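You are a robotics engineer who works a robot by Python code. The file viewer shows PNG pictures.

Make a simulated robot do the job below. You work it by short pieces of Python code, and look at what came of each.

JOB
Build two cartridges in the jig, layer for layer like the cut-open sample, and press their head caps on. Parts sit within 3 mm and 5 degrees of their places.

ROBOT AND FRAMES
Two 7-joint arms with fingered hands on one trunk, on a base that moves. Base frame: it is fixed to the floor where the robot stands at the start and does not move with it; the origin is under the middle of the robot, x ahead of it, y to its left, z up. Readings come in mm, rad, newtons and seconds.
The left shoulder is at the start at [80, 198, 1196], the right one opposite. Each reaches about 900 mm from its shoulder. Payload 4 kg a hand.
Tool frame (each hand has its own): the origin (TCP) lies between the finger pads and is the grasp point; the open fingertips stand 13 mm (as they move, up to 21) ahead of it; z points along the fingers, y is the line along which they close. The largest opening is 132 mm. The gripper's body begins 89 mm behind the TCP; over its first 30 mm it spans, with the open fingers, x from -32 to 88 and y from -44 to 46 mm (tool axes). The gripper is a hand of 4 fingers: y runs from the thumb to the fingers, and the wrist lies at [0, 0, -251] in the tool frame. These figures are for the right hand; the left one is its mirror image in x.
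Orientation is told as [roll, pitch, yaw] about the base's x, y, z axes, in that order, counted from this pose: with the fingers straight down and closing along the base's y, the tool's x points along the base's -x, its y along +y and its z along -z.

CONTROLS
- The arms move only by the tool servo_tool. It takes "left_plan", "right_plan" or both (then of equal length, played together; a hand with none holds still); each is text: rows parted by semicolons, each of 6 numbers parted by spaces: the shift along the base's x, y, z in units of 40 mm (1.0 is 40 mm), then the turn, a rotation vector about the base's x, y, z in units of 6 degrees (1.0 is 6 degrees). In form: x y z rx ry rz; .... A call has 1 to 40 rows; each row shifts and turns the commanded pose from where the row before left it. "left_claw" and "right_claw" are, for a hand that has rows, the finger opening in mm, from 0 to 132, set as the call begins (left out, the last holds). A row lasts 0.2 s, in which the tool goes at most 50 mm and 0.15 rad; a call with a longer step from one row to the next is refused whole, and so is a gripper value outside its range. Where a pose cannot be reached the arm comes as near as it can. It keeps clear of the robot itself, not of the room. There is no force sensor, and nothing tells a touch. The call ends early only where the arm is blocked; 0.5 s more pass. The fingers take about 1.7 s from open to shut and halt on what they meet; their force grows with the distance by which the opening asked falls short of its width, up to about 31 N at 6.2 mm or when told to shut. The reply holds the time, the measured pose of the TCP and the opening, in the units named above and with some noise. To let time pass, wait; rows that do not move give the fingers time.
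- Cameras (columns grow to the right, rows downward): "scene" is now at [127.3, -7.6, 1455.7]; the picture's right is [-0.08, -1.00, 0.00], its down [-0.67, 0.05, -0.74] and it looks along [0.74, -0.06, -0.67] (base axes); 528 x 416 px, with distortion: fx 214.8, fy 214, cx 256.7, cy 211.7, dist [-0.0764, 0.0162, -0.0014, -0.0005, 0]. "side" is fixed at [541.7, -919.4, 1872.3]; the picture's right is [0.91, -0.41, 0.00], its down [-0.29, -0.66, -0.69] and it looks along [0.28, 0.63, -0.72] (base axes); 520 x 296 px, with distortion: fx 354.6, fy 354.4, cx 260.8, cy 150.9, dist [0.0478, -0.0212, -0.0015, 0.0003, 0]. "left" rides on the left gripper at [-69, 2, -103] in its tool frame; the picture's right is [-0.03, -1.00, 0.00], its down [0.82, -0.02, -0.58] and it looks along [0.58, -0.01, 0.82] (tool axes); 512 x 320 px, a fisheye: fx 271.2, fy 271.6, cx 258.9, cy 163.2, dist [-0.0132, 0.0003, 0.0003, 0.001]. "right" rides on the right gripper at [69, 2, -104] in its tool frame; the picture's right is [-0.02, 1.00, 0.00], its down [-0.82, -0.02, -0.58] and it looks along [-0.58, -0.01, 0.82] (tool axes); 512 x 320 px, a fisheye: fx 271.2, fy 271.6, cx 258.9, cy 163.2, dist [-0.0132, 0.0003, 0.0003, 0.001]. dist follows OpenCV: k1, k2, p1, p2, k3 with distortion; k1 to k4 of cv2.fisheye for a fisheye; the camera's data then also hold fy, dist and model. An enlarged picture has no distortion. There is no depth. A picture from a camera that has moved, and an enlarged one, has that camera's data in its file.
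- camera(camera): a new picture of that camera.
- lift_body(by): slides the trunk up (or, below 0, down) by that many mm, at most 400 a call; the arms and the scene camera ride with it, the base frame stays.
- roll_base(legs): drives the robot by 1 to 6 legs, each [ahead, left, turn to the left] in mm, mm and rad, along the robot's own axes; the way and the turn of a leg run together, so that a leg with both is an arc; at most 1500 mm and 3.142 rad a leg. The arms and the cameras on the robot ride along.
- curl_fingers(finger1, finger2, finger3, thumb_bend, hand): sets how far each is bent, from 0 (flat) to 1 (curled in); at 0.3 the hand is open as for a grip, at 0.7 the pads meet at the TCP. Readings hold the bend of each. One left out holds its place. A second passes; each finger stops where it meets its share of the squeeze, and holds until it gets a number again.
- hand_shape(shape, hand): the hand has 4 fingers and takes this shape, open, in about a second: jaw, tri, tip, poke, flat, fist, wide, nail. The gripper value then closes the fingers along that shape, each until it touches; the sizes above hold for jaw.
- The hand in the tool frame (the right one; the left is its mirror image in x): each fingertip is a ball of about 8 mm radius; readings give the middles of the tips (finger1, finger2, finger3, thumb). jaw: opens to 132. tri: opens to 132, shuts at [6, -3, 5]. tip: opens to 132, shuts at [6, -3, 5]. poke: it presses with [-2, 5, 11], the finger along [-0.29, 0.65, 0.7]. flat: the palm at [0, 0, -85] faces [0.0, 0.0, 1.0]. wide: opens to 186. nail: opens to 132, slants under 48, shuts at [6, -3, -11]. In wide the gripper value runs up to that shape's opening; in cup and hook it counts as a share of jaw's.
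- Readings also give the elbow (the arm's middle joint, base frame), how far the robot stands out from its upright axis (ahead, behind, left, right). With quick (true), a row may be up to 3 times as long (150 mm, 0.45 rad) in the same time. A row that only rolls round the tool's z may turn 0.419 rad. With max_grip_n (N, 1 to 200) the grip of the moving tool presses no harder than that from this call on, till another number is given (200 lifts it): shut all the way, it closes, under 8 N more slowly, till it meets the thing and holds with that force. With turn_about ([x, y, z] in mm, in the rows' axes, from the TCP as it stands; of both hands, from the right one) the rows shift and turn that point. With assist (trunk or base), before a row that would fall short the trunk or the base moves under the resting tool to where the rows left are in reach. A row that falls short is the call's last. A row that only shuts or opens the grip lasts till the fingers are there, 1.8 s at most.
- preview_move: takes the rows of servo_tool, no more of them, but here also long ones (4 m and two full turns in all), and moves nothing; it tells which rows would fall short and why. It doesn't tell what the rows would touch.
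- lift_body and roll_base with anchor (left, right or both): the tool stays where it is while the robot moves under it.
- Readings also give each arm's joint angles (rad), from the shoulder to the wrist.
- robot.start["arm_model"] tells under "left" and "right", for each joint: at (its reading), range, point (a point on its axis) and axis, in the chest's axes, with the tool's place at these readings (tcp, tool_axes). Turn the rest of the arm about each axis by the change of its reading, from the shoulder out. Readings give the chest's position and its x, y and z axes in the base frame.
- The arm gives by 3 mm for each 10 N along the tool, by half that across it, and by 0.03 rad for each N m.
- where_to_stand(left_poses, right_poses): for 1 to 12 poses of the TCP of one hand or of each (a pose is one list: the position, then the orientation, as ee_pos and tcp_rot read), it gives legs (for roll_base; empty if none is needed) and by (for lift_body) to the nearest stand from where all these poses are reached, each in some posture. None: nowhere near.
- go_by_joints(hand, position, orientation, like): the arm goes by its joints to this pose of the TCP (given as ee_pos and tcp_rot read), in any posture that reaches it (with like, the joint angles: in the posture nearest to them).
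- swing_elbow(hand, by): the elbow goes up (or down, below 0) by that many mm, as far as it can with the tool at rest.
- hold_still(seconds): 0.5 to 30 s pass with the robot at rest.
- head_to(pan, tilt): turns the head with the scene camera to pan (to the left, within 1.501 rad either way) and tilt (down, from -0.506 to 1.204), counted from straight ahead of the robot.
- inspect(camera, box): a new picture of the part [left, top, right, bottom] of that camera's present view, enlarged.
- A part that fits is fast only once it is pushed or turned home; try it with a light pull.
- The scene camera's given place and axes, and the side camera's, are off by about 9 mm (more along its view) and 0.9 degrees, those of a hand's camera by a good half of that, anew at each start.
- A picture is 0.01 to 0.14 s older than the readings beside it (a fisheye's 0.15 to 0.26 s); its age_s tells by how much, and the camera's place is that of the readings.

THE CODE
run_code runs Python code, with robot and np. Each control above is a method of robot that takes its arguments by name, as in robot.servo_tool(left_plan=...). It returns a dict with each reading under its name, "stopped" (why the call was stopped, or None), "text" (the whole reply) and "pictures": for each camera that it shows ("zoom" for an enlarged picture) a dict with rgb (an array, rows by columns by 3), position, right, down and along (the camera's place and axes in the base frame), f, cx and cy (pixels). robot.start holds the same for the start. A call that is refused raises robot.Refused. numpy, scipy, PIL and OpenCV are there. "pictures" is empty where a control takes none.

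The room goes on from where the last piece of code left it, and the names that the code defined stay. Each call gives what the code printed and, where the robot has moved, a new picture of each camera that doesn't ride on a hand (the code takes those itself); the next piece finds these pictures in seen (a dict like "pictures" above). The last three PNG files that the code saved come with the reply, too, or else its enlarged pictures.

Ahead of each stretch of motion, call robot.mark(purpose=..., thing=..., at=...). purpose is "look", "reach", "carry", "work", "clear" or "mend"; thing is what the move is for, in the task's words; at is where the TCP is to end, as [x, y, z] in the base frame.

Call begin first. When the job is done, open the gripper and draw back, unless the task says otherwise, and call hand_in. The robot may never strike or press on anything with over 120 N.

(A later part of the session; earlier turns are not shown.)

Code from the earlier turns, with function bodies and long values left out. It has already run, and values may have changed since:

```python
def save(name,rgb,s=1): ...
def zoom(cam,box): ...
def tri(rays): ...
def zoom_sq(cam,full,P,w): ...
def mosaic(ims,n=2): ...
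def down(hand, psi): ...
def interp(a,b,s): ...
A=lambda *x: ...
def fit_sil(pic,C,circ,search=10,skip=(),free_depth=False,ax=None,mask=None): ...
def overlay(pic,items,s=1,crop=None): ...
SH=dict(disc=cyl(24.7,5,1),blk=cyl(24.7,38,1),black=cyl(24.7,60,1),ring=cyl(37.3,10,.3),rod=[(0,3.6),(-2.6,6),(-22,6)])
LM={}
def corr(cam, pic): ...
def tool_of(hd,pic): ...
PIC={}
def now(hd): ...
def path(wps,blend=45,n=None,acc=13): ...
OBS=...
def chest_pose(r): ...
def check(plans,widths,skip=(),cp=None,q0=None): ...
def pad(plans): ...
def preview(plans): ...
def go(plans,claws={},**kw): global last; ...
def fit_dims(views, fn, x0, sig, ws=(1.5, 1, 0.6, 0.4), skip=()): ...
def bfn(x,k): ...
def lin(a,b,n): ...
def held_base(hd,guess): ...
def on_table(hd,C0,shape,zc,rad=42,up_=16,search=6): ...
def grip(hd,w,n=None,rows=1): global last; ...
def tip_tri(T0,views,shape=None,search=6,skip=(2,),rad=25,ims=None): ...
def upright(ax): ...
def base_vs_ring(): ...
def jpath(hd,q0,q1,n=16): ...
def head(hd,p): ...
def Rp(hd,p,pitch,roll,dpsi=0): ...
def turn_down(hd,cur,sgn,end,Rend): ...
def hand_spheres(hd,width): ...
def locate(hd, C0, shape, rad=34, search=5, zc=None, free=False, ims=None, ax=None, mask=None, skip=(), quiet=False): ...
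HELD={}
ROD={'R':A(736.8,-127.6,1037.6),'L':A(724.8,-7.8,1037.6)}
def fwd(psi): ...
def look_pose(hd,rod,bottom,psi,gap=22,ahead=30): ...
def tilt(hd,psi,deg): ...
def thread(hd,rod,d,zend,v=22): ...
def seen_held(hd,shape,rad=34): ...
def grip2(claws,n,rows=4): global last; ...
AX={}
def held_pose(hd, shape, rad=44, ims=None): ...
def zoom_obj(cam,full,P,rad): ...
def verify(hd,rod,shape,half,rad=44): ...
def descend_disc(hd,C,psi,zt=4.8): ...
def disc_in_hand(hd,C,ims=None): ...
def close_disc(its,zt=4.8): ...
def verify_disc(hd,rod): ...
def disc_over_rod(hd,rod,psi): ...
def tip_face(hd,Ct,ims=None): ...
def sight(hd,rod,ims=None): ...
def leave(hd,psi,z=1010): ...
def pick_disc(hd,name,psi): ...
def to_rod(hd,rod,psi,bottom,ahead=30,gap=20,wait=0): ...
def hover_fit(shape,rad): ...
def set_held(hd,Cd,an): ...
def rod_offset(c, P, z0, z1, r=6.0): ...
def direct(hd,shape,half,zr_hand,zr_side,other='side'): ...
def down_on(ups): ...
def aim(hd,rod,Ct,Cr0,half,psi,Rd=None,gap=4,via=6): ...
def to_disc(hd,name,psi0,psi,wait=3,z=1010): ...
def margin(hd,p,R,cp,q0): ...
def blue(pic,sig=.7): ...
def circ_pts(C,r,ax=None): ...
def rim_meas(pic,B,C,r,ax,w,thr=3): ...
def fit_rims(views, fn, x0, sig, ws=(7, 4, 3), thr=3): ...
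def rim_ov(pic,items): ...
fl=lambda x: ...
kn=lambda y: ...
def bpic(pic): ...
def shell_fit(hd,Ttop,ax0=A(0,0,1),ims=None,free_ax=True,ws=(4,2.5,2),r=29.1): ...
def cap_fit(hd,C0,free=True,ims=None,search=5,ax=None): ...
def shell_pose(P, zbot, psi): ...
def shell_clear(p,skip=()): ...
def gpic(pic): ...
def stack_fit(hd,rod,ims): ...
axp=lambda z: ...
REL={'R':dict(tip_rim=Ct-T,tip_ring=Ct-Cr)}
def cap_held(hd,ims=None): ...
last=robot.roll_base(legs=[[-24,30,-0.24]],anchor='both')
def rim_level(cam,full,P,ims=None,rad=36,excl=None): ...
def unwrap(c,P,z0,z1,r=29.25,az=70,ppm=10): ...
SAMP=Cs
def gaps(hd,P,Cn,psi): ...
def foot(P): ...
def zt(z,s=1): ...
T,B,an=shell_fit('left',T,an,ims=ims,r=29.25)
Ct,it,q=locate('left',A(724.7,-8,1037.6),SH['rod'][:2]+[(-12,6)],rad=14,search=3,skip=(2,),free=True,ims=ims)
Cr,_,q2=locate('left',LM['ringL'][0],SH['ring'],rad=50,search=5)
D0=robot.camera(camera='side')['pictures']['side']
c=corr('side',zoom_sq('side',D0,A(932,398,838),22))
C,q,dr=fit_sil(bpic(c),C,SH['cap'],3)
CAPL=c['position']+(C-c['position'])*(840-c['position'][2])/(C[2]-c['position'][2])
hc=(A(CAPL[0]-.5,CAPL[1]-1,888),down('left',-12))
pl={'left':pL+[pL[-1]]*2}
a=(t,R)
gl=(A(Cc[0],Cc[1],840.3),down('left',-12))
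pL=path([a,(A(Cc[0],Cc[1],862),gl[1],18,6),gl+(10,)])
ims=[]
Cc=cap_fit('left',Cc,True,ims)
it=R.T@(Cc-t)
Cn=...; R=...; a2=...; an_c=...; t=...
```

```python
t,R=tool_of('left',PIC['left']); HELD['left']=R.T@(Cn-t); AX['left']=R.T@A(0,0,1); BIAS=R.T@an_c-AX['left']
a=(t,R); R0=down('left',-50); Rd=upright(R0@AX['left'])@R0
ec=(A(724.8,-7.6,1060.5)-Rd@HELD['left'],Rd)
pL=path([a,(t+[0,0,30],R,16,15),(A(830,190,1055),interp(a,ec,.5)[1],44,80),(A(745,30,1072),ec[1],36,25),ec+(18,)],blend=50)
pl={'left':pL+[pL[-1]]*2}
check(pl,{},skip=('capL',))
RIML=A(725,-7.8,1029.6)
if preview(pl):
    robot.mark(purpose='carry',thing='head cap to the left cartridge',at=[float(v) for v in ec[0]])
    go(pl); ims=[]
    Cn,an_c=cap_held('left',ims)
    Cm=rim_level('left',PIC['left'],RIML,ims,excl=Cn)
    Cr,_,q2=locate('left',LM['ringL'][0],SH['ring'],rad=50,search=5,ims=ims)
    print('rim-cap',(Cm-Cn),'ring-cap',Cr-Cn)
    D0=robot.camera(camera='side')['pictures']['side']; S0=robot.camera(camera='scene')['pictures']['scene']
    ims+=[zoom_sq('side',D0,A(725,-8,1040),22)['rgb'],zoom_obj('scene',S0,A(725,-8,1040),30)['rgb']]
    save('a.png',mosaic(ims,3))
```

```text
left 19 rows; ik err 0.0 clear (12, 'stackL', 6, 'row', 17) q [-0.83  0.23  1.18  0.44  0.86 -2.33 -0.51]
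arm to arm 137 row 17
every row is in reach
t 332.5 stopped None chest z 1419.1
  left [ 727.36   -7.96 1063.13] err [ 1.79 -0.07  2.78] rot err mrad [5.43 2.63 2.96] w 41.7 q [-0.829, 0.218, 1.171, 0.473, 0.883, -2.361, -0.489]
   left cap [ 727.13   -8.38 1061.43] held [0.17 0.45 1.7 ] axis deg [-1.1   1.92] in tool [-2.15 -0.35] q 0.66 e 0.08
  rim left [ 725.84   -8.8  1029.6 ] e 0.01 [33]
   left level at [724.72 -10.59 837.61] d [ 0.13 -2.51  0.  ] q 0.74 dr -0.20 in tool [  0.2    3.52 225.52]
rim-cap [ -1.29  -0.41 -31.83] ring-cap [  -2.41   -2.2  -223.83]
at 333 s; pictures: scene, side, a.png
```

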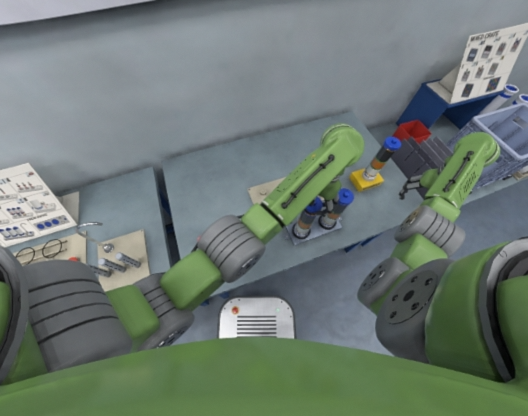

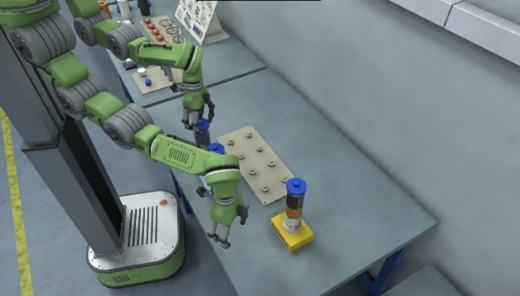

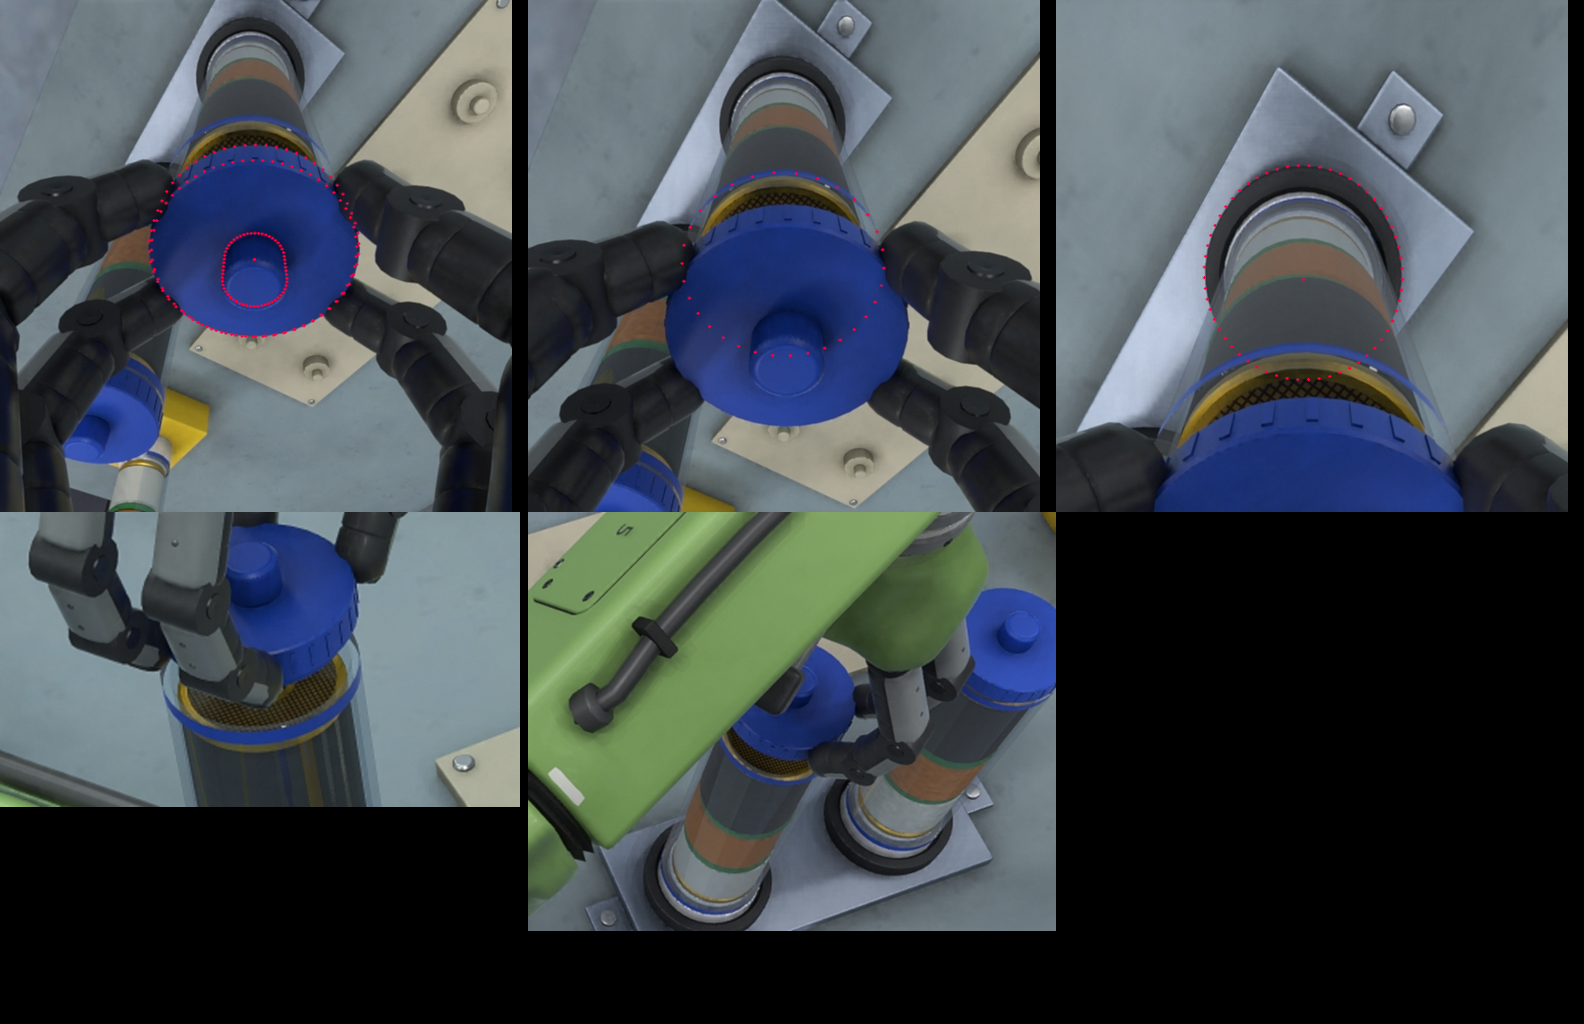

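```python
def bpic(pic):
    r=pic['rgb'].astype(float); v=r[...,2]-.5*(r[...,0]+r[...,1])
    top=np.percentile(v[v>30],50) if (v>30).any() else 60
    p=dict(pic); p['rgb']=np.dstack([(np.clip((v-.3*top)/(.35*top),0,1)*220).astype(np.uint8)]*3); return p
t,R=tool_of('left',PIC['left']); ims=[]
Cn,an_c=cap_held('left',ims)
c=corr('left',zoom_obj('left',PIC['left'],Cn,30)); ims.append(bpic(c)['rgb'])
Cf,q,_=fit_sil(bpic(c),Cn,SH['cap'],0,free_depth=True,ax=R@AX['left']); print('fixed axis',Cf,R.T@(Cf-t),q)
ims.append(overlay(c,[(Cf,SH['cap']),(Cf,SH['cap'][:1]),(Cf,SH['knob'])]))
Cm=rim_level('left',PIC['left'],RIML,excl=Cf); print('rim-cap',Cm-Cf)
for cam,full in (('side',D0),('scene',S0)):
    c=corr(cam,zoom_sq(cam,full,Cf,22) if cam=='side' else zoom_obj(cam,full,Cf,30))
    Cs=rim_level(cam,full,RIML,excl=Cf)
    C,q,dr=fit_sil(bpic(c),Cf,SH['cap'],4); C=c['position']+(C-c['position'])*(Cf[2]-c['position'][2])/(C[2]-c['position'][2]); print('  cap',cam,C,q,dr,'rim-cap',(Cs-C)[:2]); ims.append(overlay(c,[(C,SH['cap']),(C,SH['knob'])]))
save('a.png',mosaic(ims,3))
```

```text
left cap [ 727.4    -8.54 1061.01] held [0.47 0.34 2.12] axis deg [-1.1  2.3] in tool [-2.44 -0.6 ] q 0.63 e 0.07
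fixed axis [ 727.2    -8.34 1062.41] [0.18 0.37 0.72] 0.5714285714285714
  rim left [ 725.84   -8.79 1029.6 ] e 0.01 [33]
rim-cap [ -1.36  -0.46 -32.81]
  rim side [ 724.64   -7.19 1029.6 ] e 0.05 [46]
  cap side [ 725.23   -9.56 1062.41] 0.2571428571428571 0.4337800606787943 rim-cap [-0.59  2.37]
  rim scene [ 723.78   -7.18 1029.6 ] e 0.05 [30]
  cap scene [ 725.26   -5.47 1062.41] 0.45714285714285713 -0.0050806952505198935 rim-cap [-1.48 -1.71]
at 333 s; pictures: a.png
```

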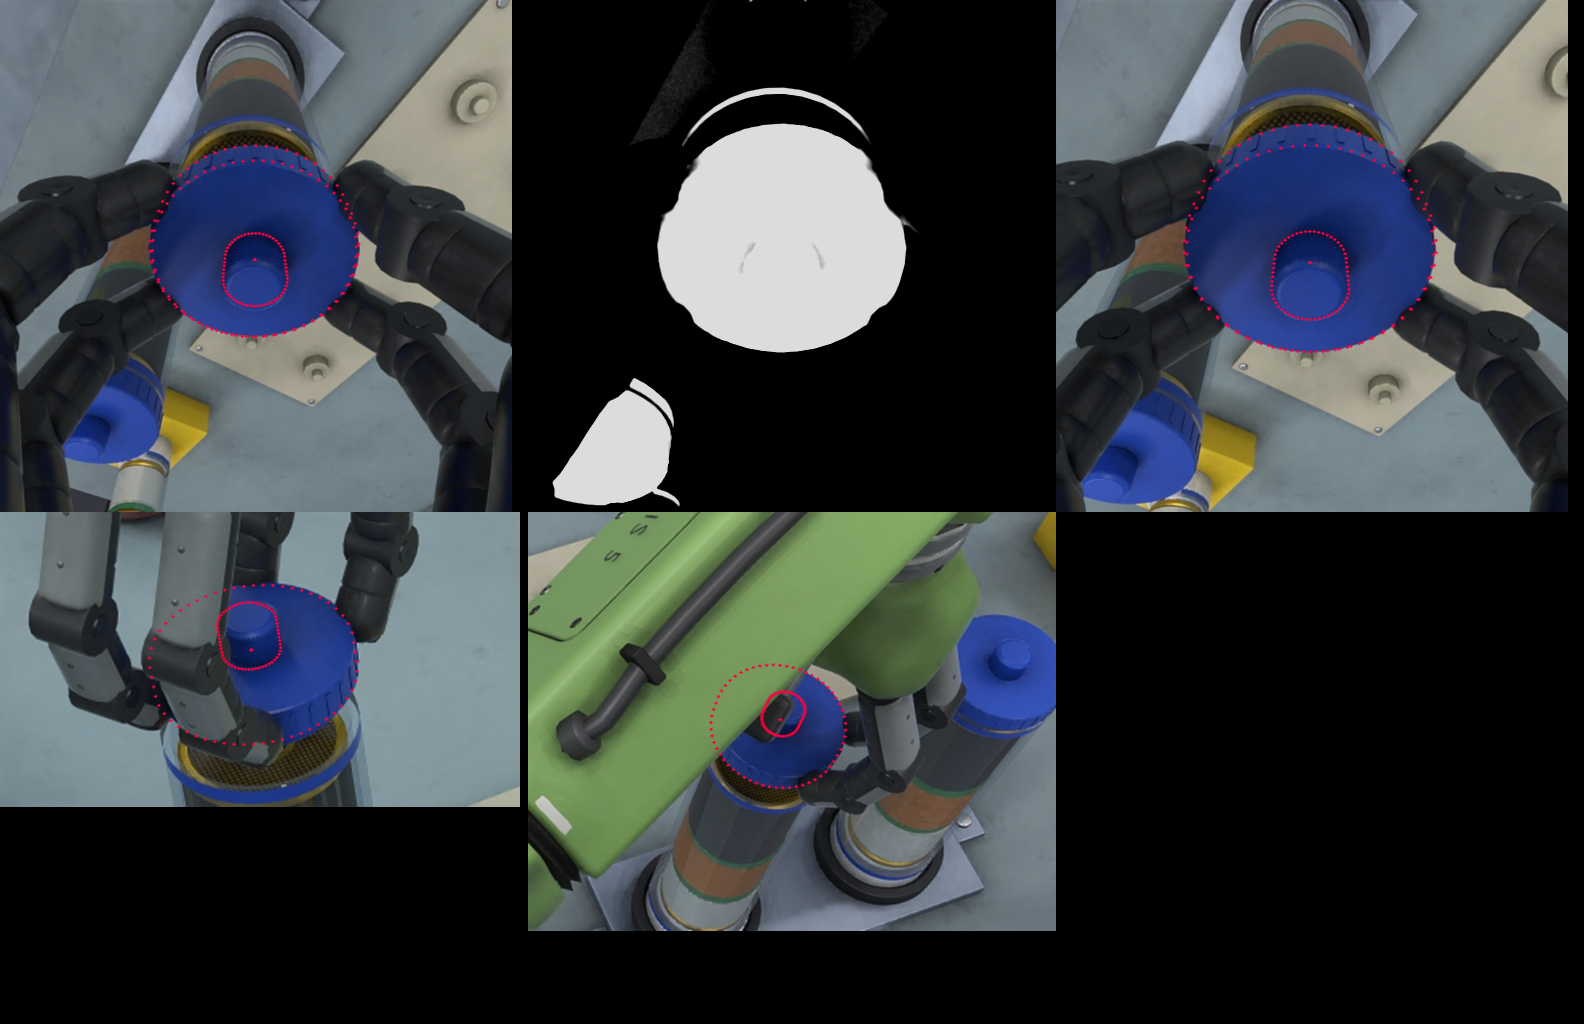

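```python
b=(t,R); b1=t+[-2.1,.1,0]
pL=[b]+[(b1+[0,0,-dz],R) for dz in (1.5,4.5,8.5,12.5,16,18.5,18.5,18.5)]
robot.mark(purpose='carry',thing='head cap onto the left cartridge',at=[float(v) for v in pL[-1][0]])
go({'left':pL}); ims=[]
print(last['left_fingertips'],last['left_ee_pos'])
Cn,an_c=cap_held('left',ims)
D0=robot.camera(camera='side')['pictures']['side']; S0=robot.camera(camera='scene')['pictures']['scene']
ims+=gaps('left',ROD['L'],Cn,-50)+[zoom_sq('side',D0,A(725,-8,1035),22)['rgb'],zoom_obj('scene',S0,A(730,-60,980),60)['rgb']]
save('a.png',mosaic(ims,3))
```

```text
t 334.6 stopped None chest z 1419.1
  left [ 723.92   -8.17 1047.05] err [-1.35 -0.31  2.42] rot err mrad [-5.14 -3.26  0.37] w 42.2 q [-0.836, 0.204, 1.134, 0.499, 0.848, -2.311, -0.515]
[[-17.5, 27.7, 5.3], [17.9, 28.6, 4.6], [18.0, -29.0, 4.9], [-19.0, -28.2, 5.3]] [725.0, -7.9, 1044.4]
   left cap [ 724.42   -8.49 1045.73] held [ 0.56 -0.18  1.32] axis deg [-0.07  2.52] in tool [-1.6  -1.48] q 0.47 e 0.08
at 335 s; pictures: scene, side, a.png
```

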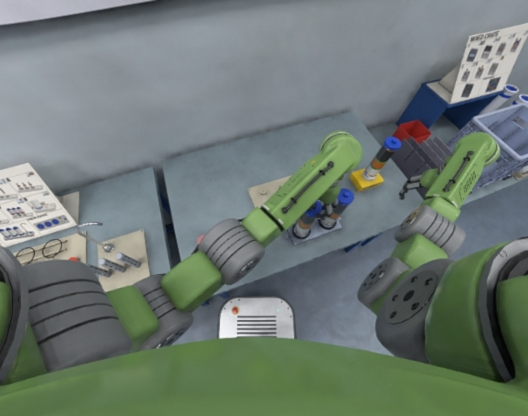

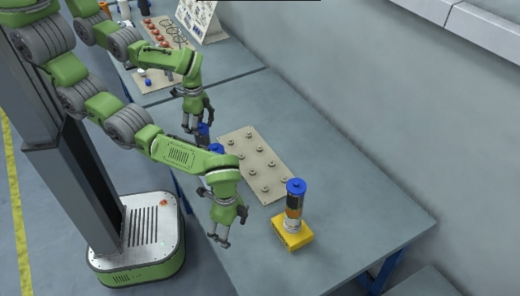

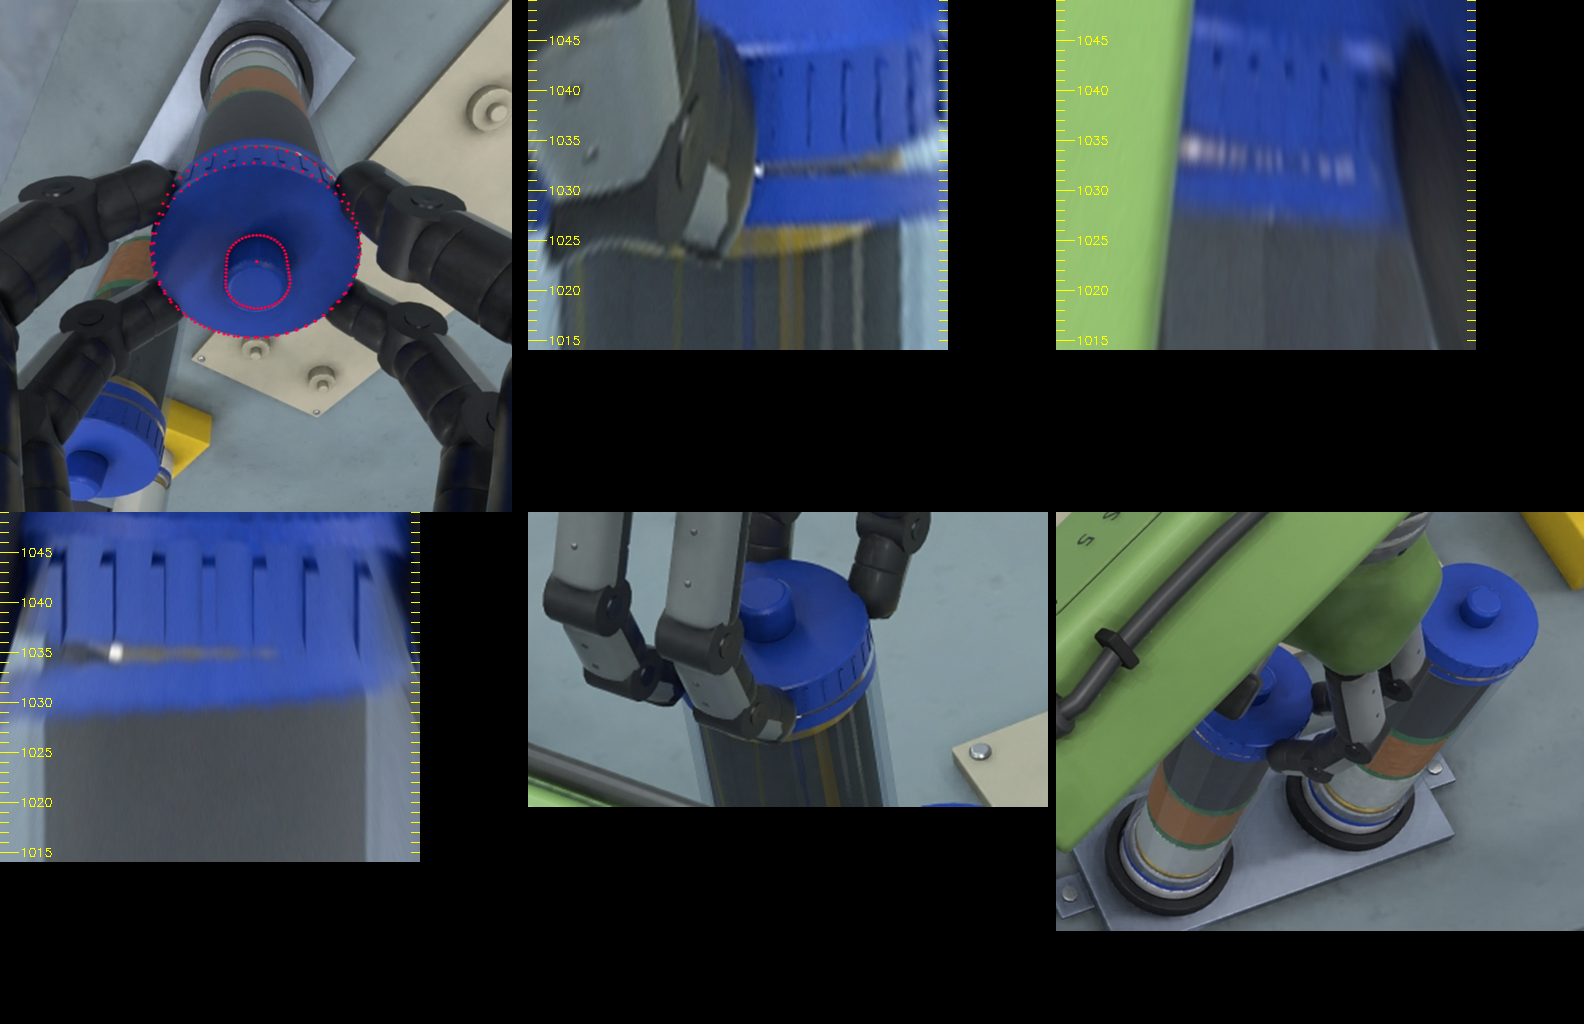

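```python
b=tool_of('left',PIC['left'])
pL=[b]+[(b[0]+[0,0,-dz],b[1]) for dz in (0,0,2.5,5,8,9.5,9.5,9.5)]
robot.mark(purpose='work',thing='press the head cap home on the left cartridge',at=[724.5,-8,1043])
go({'left':pL},{'left':28},max_grip_n=31); ims=[]
print(last['left_fingertips'],last['left_ee_pos'])
Cn,an_c=cap_held('left',ims)
D0=robot.camera(camera='side')['pictures']['side']; S0=robot.camera(camera='scene')['pictures']['scene']
ims+=gaps('left',ROD['L'],Cn,-50)
BEF=dict(side=zoom('side',[180,110,226,136+14]),scene=zoom('scene',[280,205,330,245]))
ims+=[BEF['side']['rgb'],BEF['scene']['rgb']]
save('a.png',mosaic(ims,3))
```

```text
t 336.3 stopped None chest z 1420.6
  left [ 724.06   -9.95 1044.85] err [ 0.14 -1.78  7.3 ] rot err mrad [-3.74 -4.4  -2.06] w 41.8 q [-0.834, 0.209, 1.121, 0.504, 0.838, -2.297, -0.527]
[[-18.6, 27.4, 4.5], [18.4, 26.8, 4.7], [17.9, -27.0, 3.8], [-18.8, -25.5, 3.4]] [725.0, -9.2, 1043.4]
   left cap [ 724.33  -10.51 1044.81] held [0.61 0.15 0.04] axis deg [-0.39  2.5 ] in tool [-1.46 -1.27] q 0.54 e 0.07
at 336 s; pictures: scene, side, a.png
```

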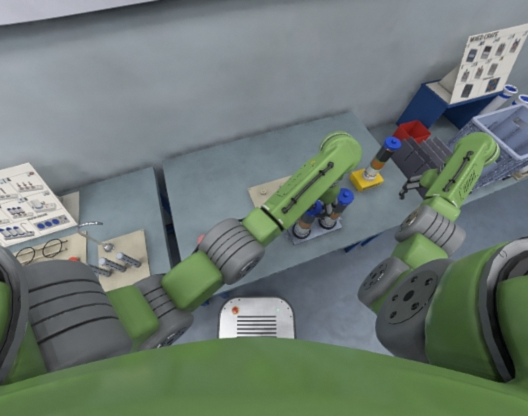

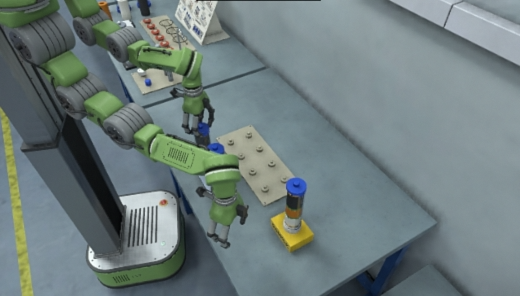

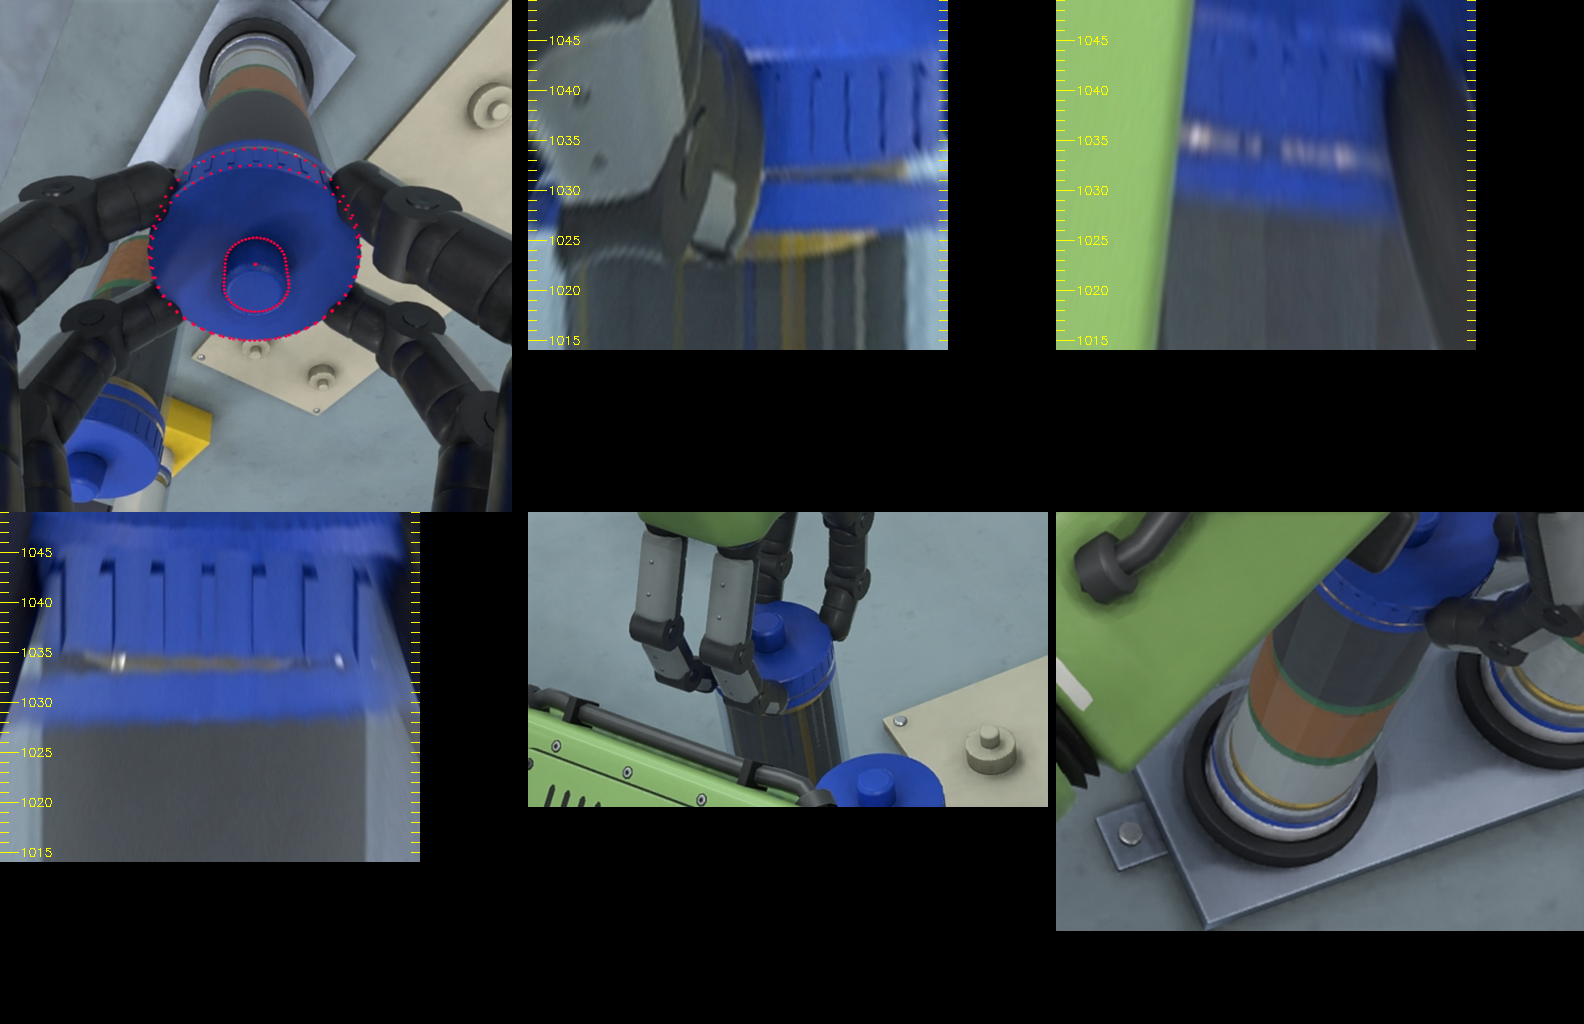

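```python
b=tool_of('left',PIC['left'])
pL=[b]+[(b[0]+[0,0,dz],b[1]) for dz in (4,8,11.5,14,14,14)]
robot.mark(purpose='work',thing='light pull on the head cap of the left cartridge',at=[724.5,-8,1049])
go({'left':pL},max_grip_n=14); ims=[]
print(last['left_fingertips'],last['left_ee_pos'])
Cn,an_c=cap_held('left',ims)
D0=robot.camera(camera='side')['pictures']['side']; S0=robot.camera(camera='scene')['pictures']['scene']
ims+=gaps('left',ROD['L'],Cn,-50)
AFT=dict(side=zoom('side',[180,110,226,136+14]),scene=zoom('scene',[280,205,330,245]))
ims+=[AFT['side']['rgb'],AFT['scene']['rgb']]
save('a.png',mosaic(ims,3))
# the foot of the cartridge against its ring, before and after
save('b.png',mosaic([BEF['scene']['rgb'][170:380,110:340],AFT['scene']['rgb'][170:380,110:340]],2),3)
```

```text
t 337.6 stopped None chest z 1418.0
  left [ 724.64   -7.99 1046.67] err [  0.58   1.96 -12.17] rot err mrad [7.69 5.86 1.54] w 42.1 q [-0.834, 0.204, 1.143, 0.49, 0.853, -2.318, -0.513]
[[-17.2, 27.6, 4.2], [17.6, 28.2, 3.8], [18.0, -27.9, 3.6], [-18.4, -27.3, 5.8]] [725.5, -8.4, 1046.6]
   left cap [ 724.56   -7.37 1046.4 ] held [-0.52 -0.34  0.27] axis deg [0.47 3.07] in tool [-1.9  -2.32] q 0.46 e 0.06
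at 338 s; pictures: scene, side, a.png, b.png
```

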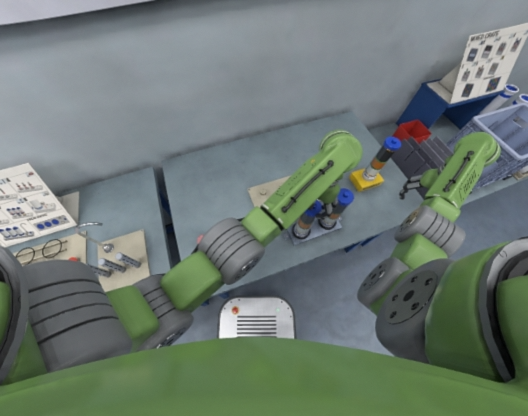

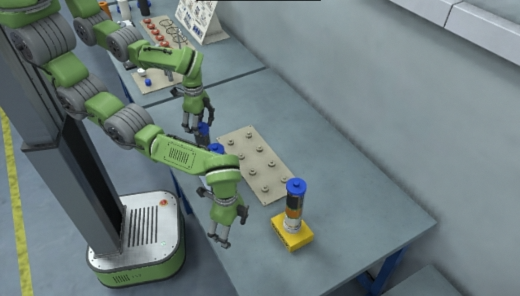

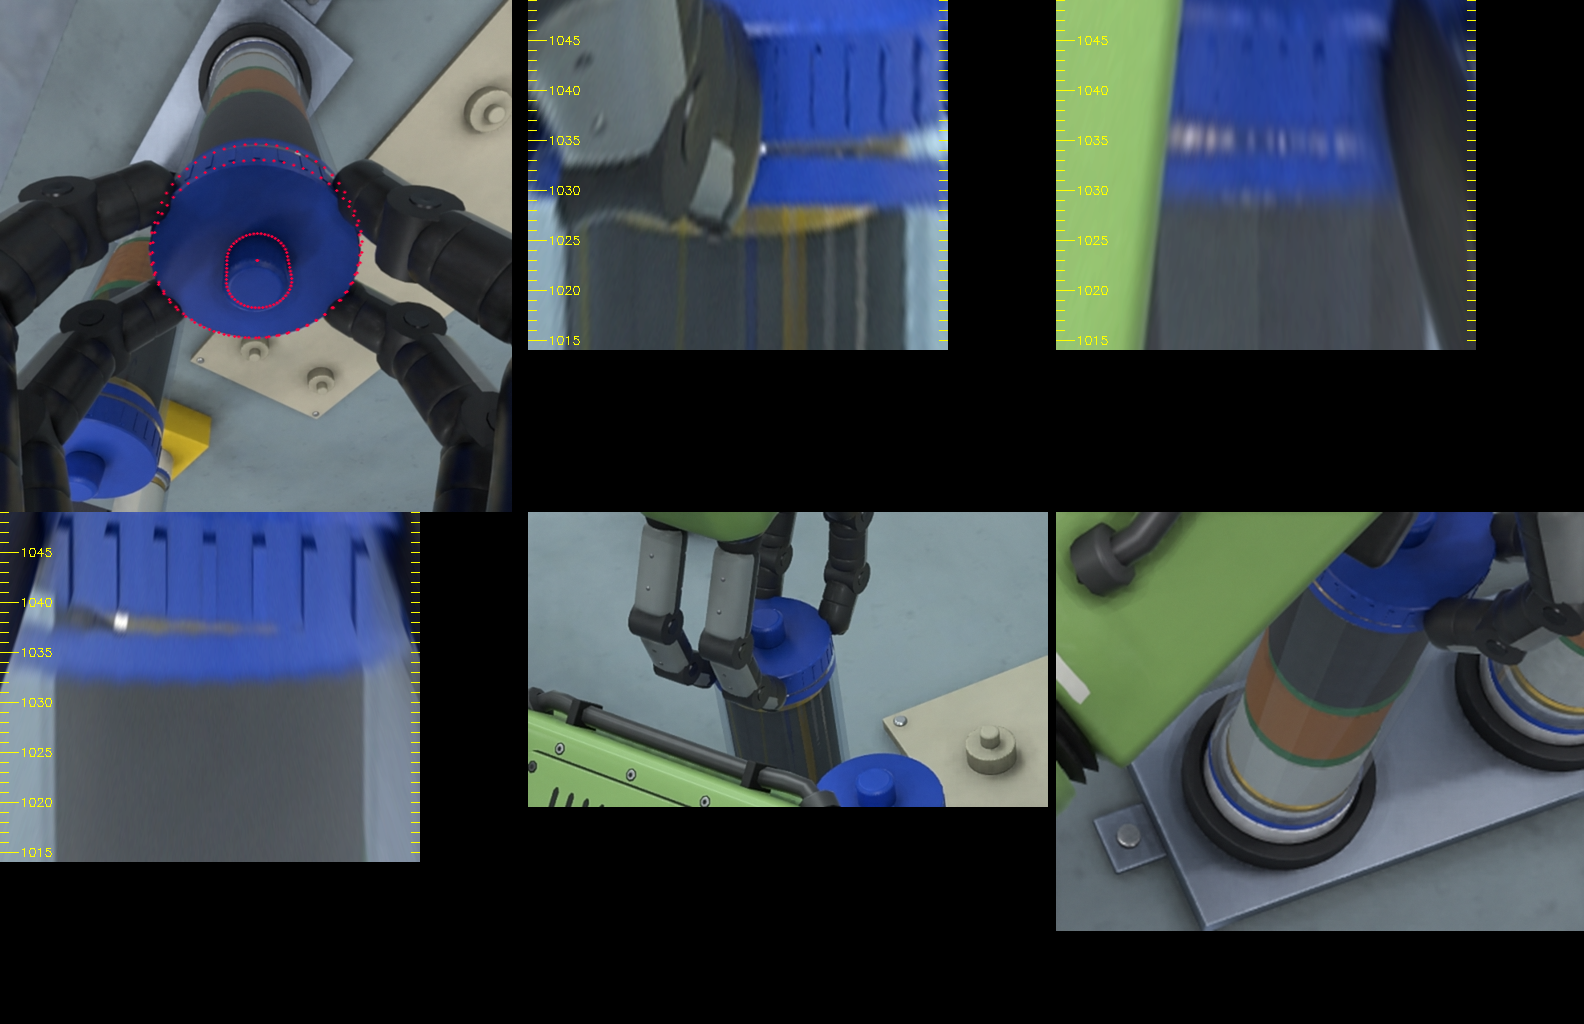

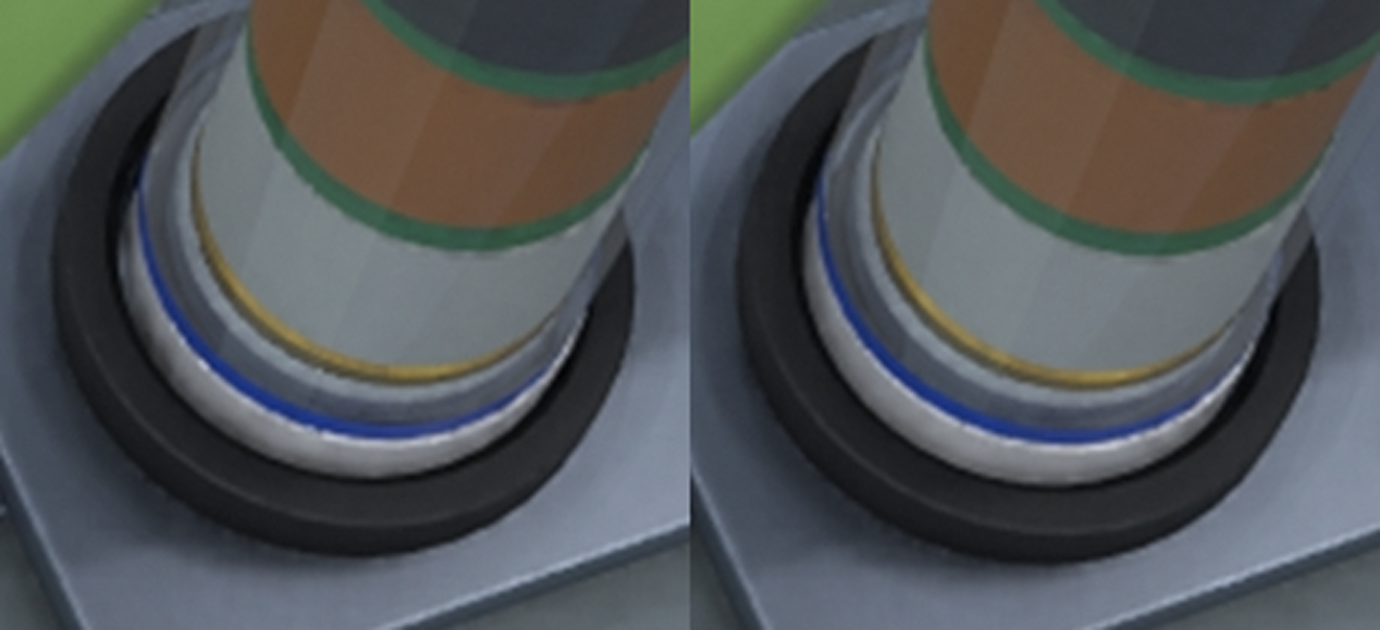

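```python
b=tool_of('left',PIC['left'])
pL=[b]+[(b[0]+[0,0,dz],b[1]) for dz in (2,3.5,3.5,3.5)]
go({'left':pL}); ims=[]
print(last['left_fingertips'],last['left_ee_pos'])
D0=robot.camera(camera='side')['pictures']['side']; S0=robot.camera(camera='scene')['pictures']['scene']
t,R=tool_of('left',PIC['left']); Cn=t+R@A(0,0,.8)
ims+=gaps('left',ROD['L'],Cn,-50)
AF2=dict(side=zoom('side',[180,110,226,136+14]),scene=zoom('scene',[280,205,330,245]))
save('a.png',mosaic(ims,3))
save('b.png',mosaic([AFT['scene']['rgb'][170:380,110:340],AF2['scene']['rgb'][170:380,110:340]],2),3)
```

```text
t 338.8 stopped None chest z 1418.1
  left [ 724.46   -7.46 1050.82] err [-0.18  0.53  0.65] rot err mrad [-0.91  0.05  0.48] w 42.1 q [-0.834, 0.202, 1.154, 0.487, 0.859, -2.327, -0.506]
[[-17.2, 27.6, 4.2], [17.6, 28.2, 3.8], [18.0, -27.9, 3.6], [-18.4, -27.3, 5.8]] [723.8, -8.4, 1048.6]
at 339 s; pictures: scene, side, a.png, b.png
```

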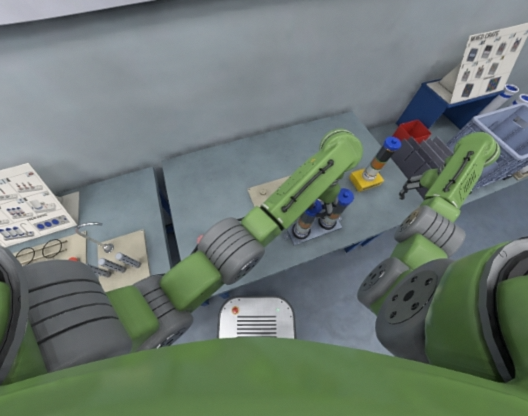

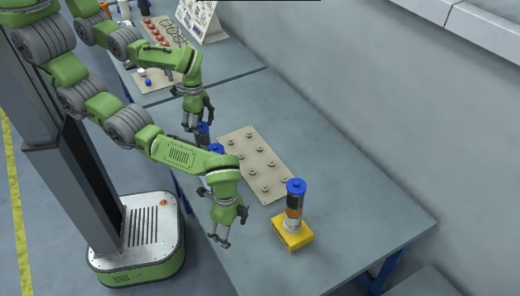

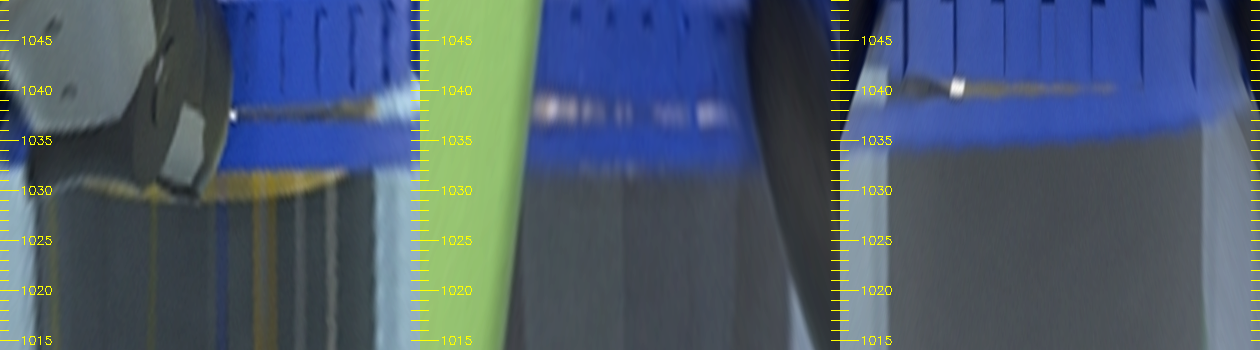

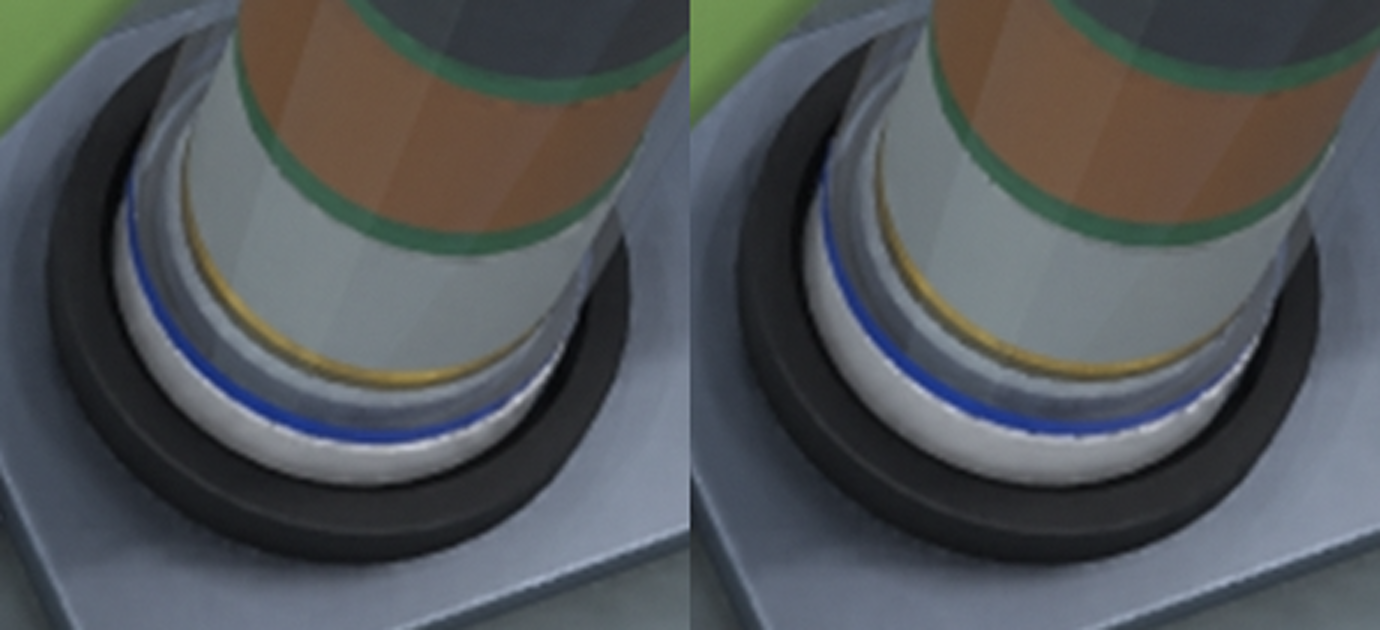

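```python
b=tool_of('left',PIC['left'])
robot.mark(purpose='clear',thing='left cartridge',at=[790,200,1095])
go({'left':[b,(b[0]+[0,-.2,-2.8],b[1]),(b[0]+[.2,-.4,-5.2],b[1])]})
grip('left',66)
b=now('left')
OBS['stackL']=(724.8,-7.8,30,1044); OBS['rodL']=(724.8,-7.8,9,1056)
pL=path([b,(A(*b[0][:2],1086),b[1],26,18),(A(820,230,1095),down('left',-30),40)])
pl={'left':pL+[pL[-1]]}
check(pl,{'left':66},skip=('stackL',))
if preview(pl): go(pl)
D0=robot.camera(camera='side')['pictures']['side']; S0=robot.camera(camera='scene')['pictures']['scene']
save('a.png',mosaic([zoom_obj('scene',S0,A(730,-67,940),110)['rgb'],zoom_obj('scene',S0,A(889,-386,970),100)['rgb']],2),1.5)
```

```text
t 339.4 stopped None chest z 1418.1
  left [ 724.     -8.29 1045.65] err [-0.66 -0.43  0.03] rot err mrad [-0.92  0.32  1.45] w 42.1 q [-0.836, 0.204, 1.14, 0.492, 0.848, -2.311, -0.515]
grip left dt 1.4 w 64.9 [[-17.8, 41.6, 5.4], [18.4, 39.7, 5.4], [17.7, -40.4, 5.1], [-18.2, -40.9, 5.5]] None
left 11 rows; ik err 0.0 clear (16, 'rodL', 18, 'row', 3) q [-0.32 -0.38  1.66  0.73  1.15 -2.7  -0.39]
arm to arm 132 row 0
every row is in reach
t 343.2 stopped None chest z 1416.8
  left [ 820.59  230.21 1095.85] err [0.59 0.21 0.85] rot err mrad [ 2.04 -0.23 -2.21] w 64.9 q [-0.318, -0.384, 1.674, 0.721, 1.138, -2.688, -0.398]
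at 343 s; pictures: scene, side, a.png
```

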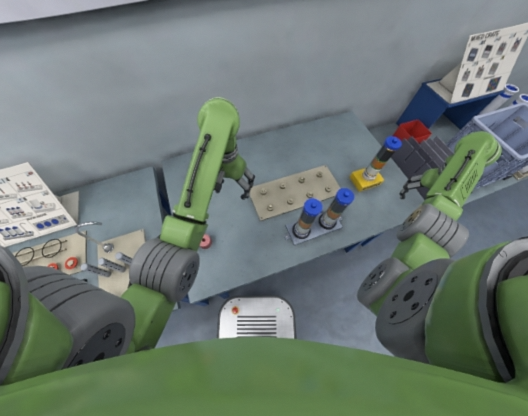

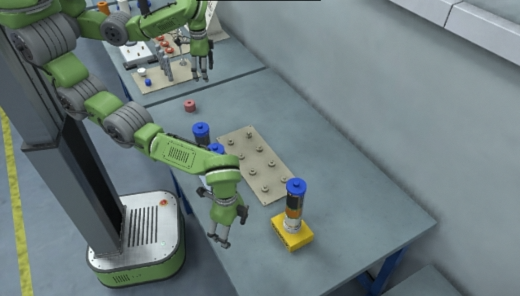

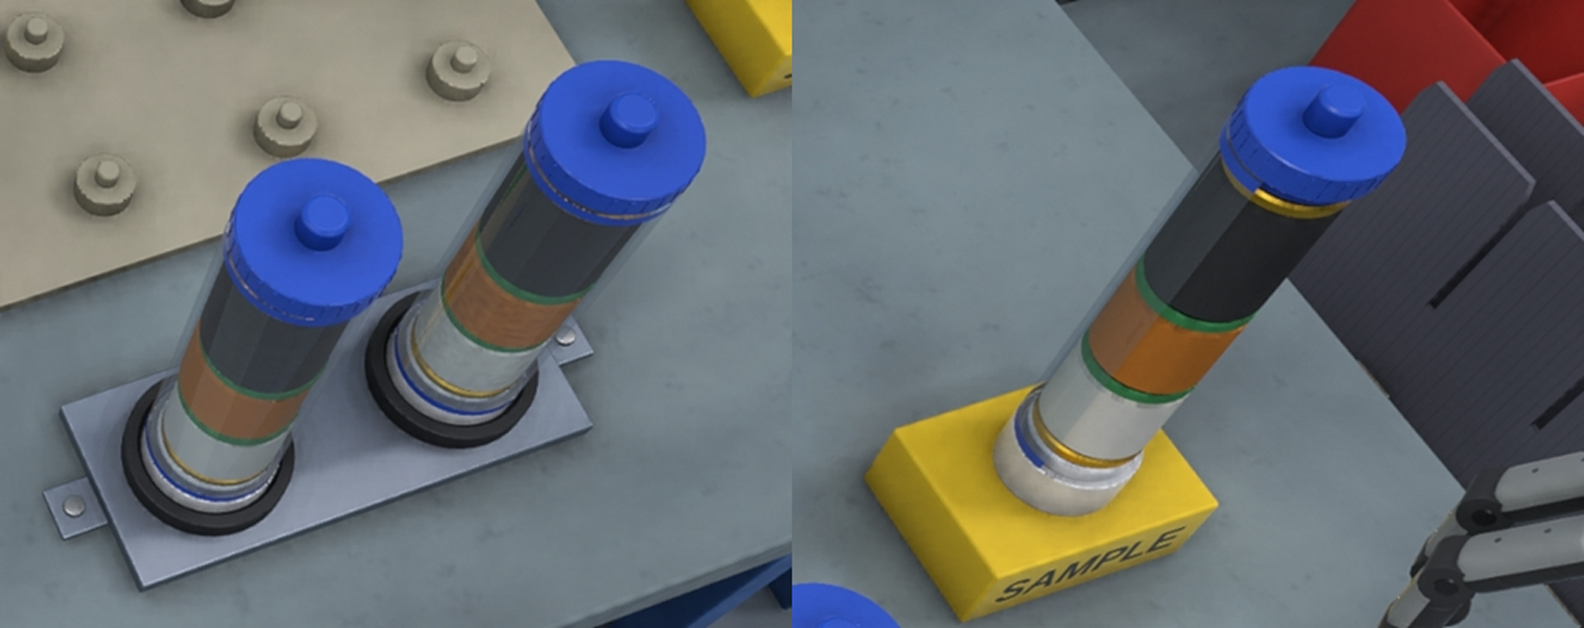

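```python
ims=[]; now('left'); now('right')
for rod in 'LR':
    P=A(*ROD[rod][:2],1044); c=corr('scene',zoom_obj('scene',S0,P,36))
    C,q,dr=fit_sil(bpic(c),P,SH['cap'],5,mask=lambda uv,N:N[:,1]<.35); rays=[(c['position'],(C-c['position'])/np.linalg.norm(C-c['position']))]
    c2=corr('side',zoom_sq('side',D0,P,22)); C2,q2,dr2=fit_sil(bpic(c2),P,SH['cap'],5,mask=lambda uv,N:N[:,1]<.2); rays.append((c2['position'],(C2-c2['position'])/np.linalg.norm(C2-c2['position'])))
    Q,e=tri(rays)
    G=LM['ring'+rod][0]; c3=corr('scene',zoom_obj('scene',S0,G,45)); Cr,q3,_=fit_sil(c3,G,SH['ring'],5); Cr=c3['position']+(Cr-c3['position'])*(G[2]-c3['position'][2])/(Cr[2]-c3['position'][2])
    print(rod,'cap top',Q,np.round(e,2),'q %.2f %.2f'%(q,q2),'ring',Cr,'cap-ring',(Q-Cr)[:2],'height over plate %.1f'%(Q[2]-833))
    ims+=[overlay(c,[(Q,SH['cap'])]),overlay(c2,[(Q,SH['cap'])]),overlay(c3,[(Cr,SH['ring'])])]
P=SAMP; rays=[]
for cam,full in (('scene',S0),('side',D0)):
    c=corr(cam,zoom_obj(cam,full,P,40)); C,q,dr=fit_sil(bpic(c),P,SH['cap'],5,mask=lambda uv,N:N[:,1]<.3); rays.append((c['position'],(C-c['position'])/np.linalg.norm(C-c['position'])))
Q,e=tri(rays); print('sample cap top',Q,np.round(e,2))
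c=corr('scene',zoom_obj('scene',S0,LM['pink'][0],36)); C,q,_=fit_sil(c,LM['pink'][0],SH['blk'],6); print('pink shift',C-LM['pink'][0],q)
save('a.png',mosaic(ims,3))
```

```text
L cap top [ 723.25   -8.06 1044.64] [0.39 0.39] q 0.59 0.58 ring [724.01  -7.78 837.61] cap-ring [-0.76 -0.28] height over plate 211.6
R cap top [ 735.56 -126.91 1044.89] [0.32 0.32] q 0.57 0.45 ring [ 735.74 -126.99  837.61] cap-ring [-0.19  0.08] height over plate 211.9
sample cap top [ 890.53 -387.49 1074.75] [0.63 0.63]
pink shift [-0.31  0.44 -0.05] 0.65
at 343 s; pictures: a.png
```

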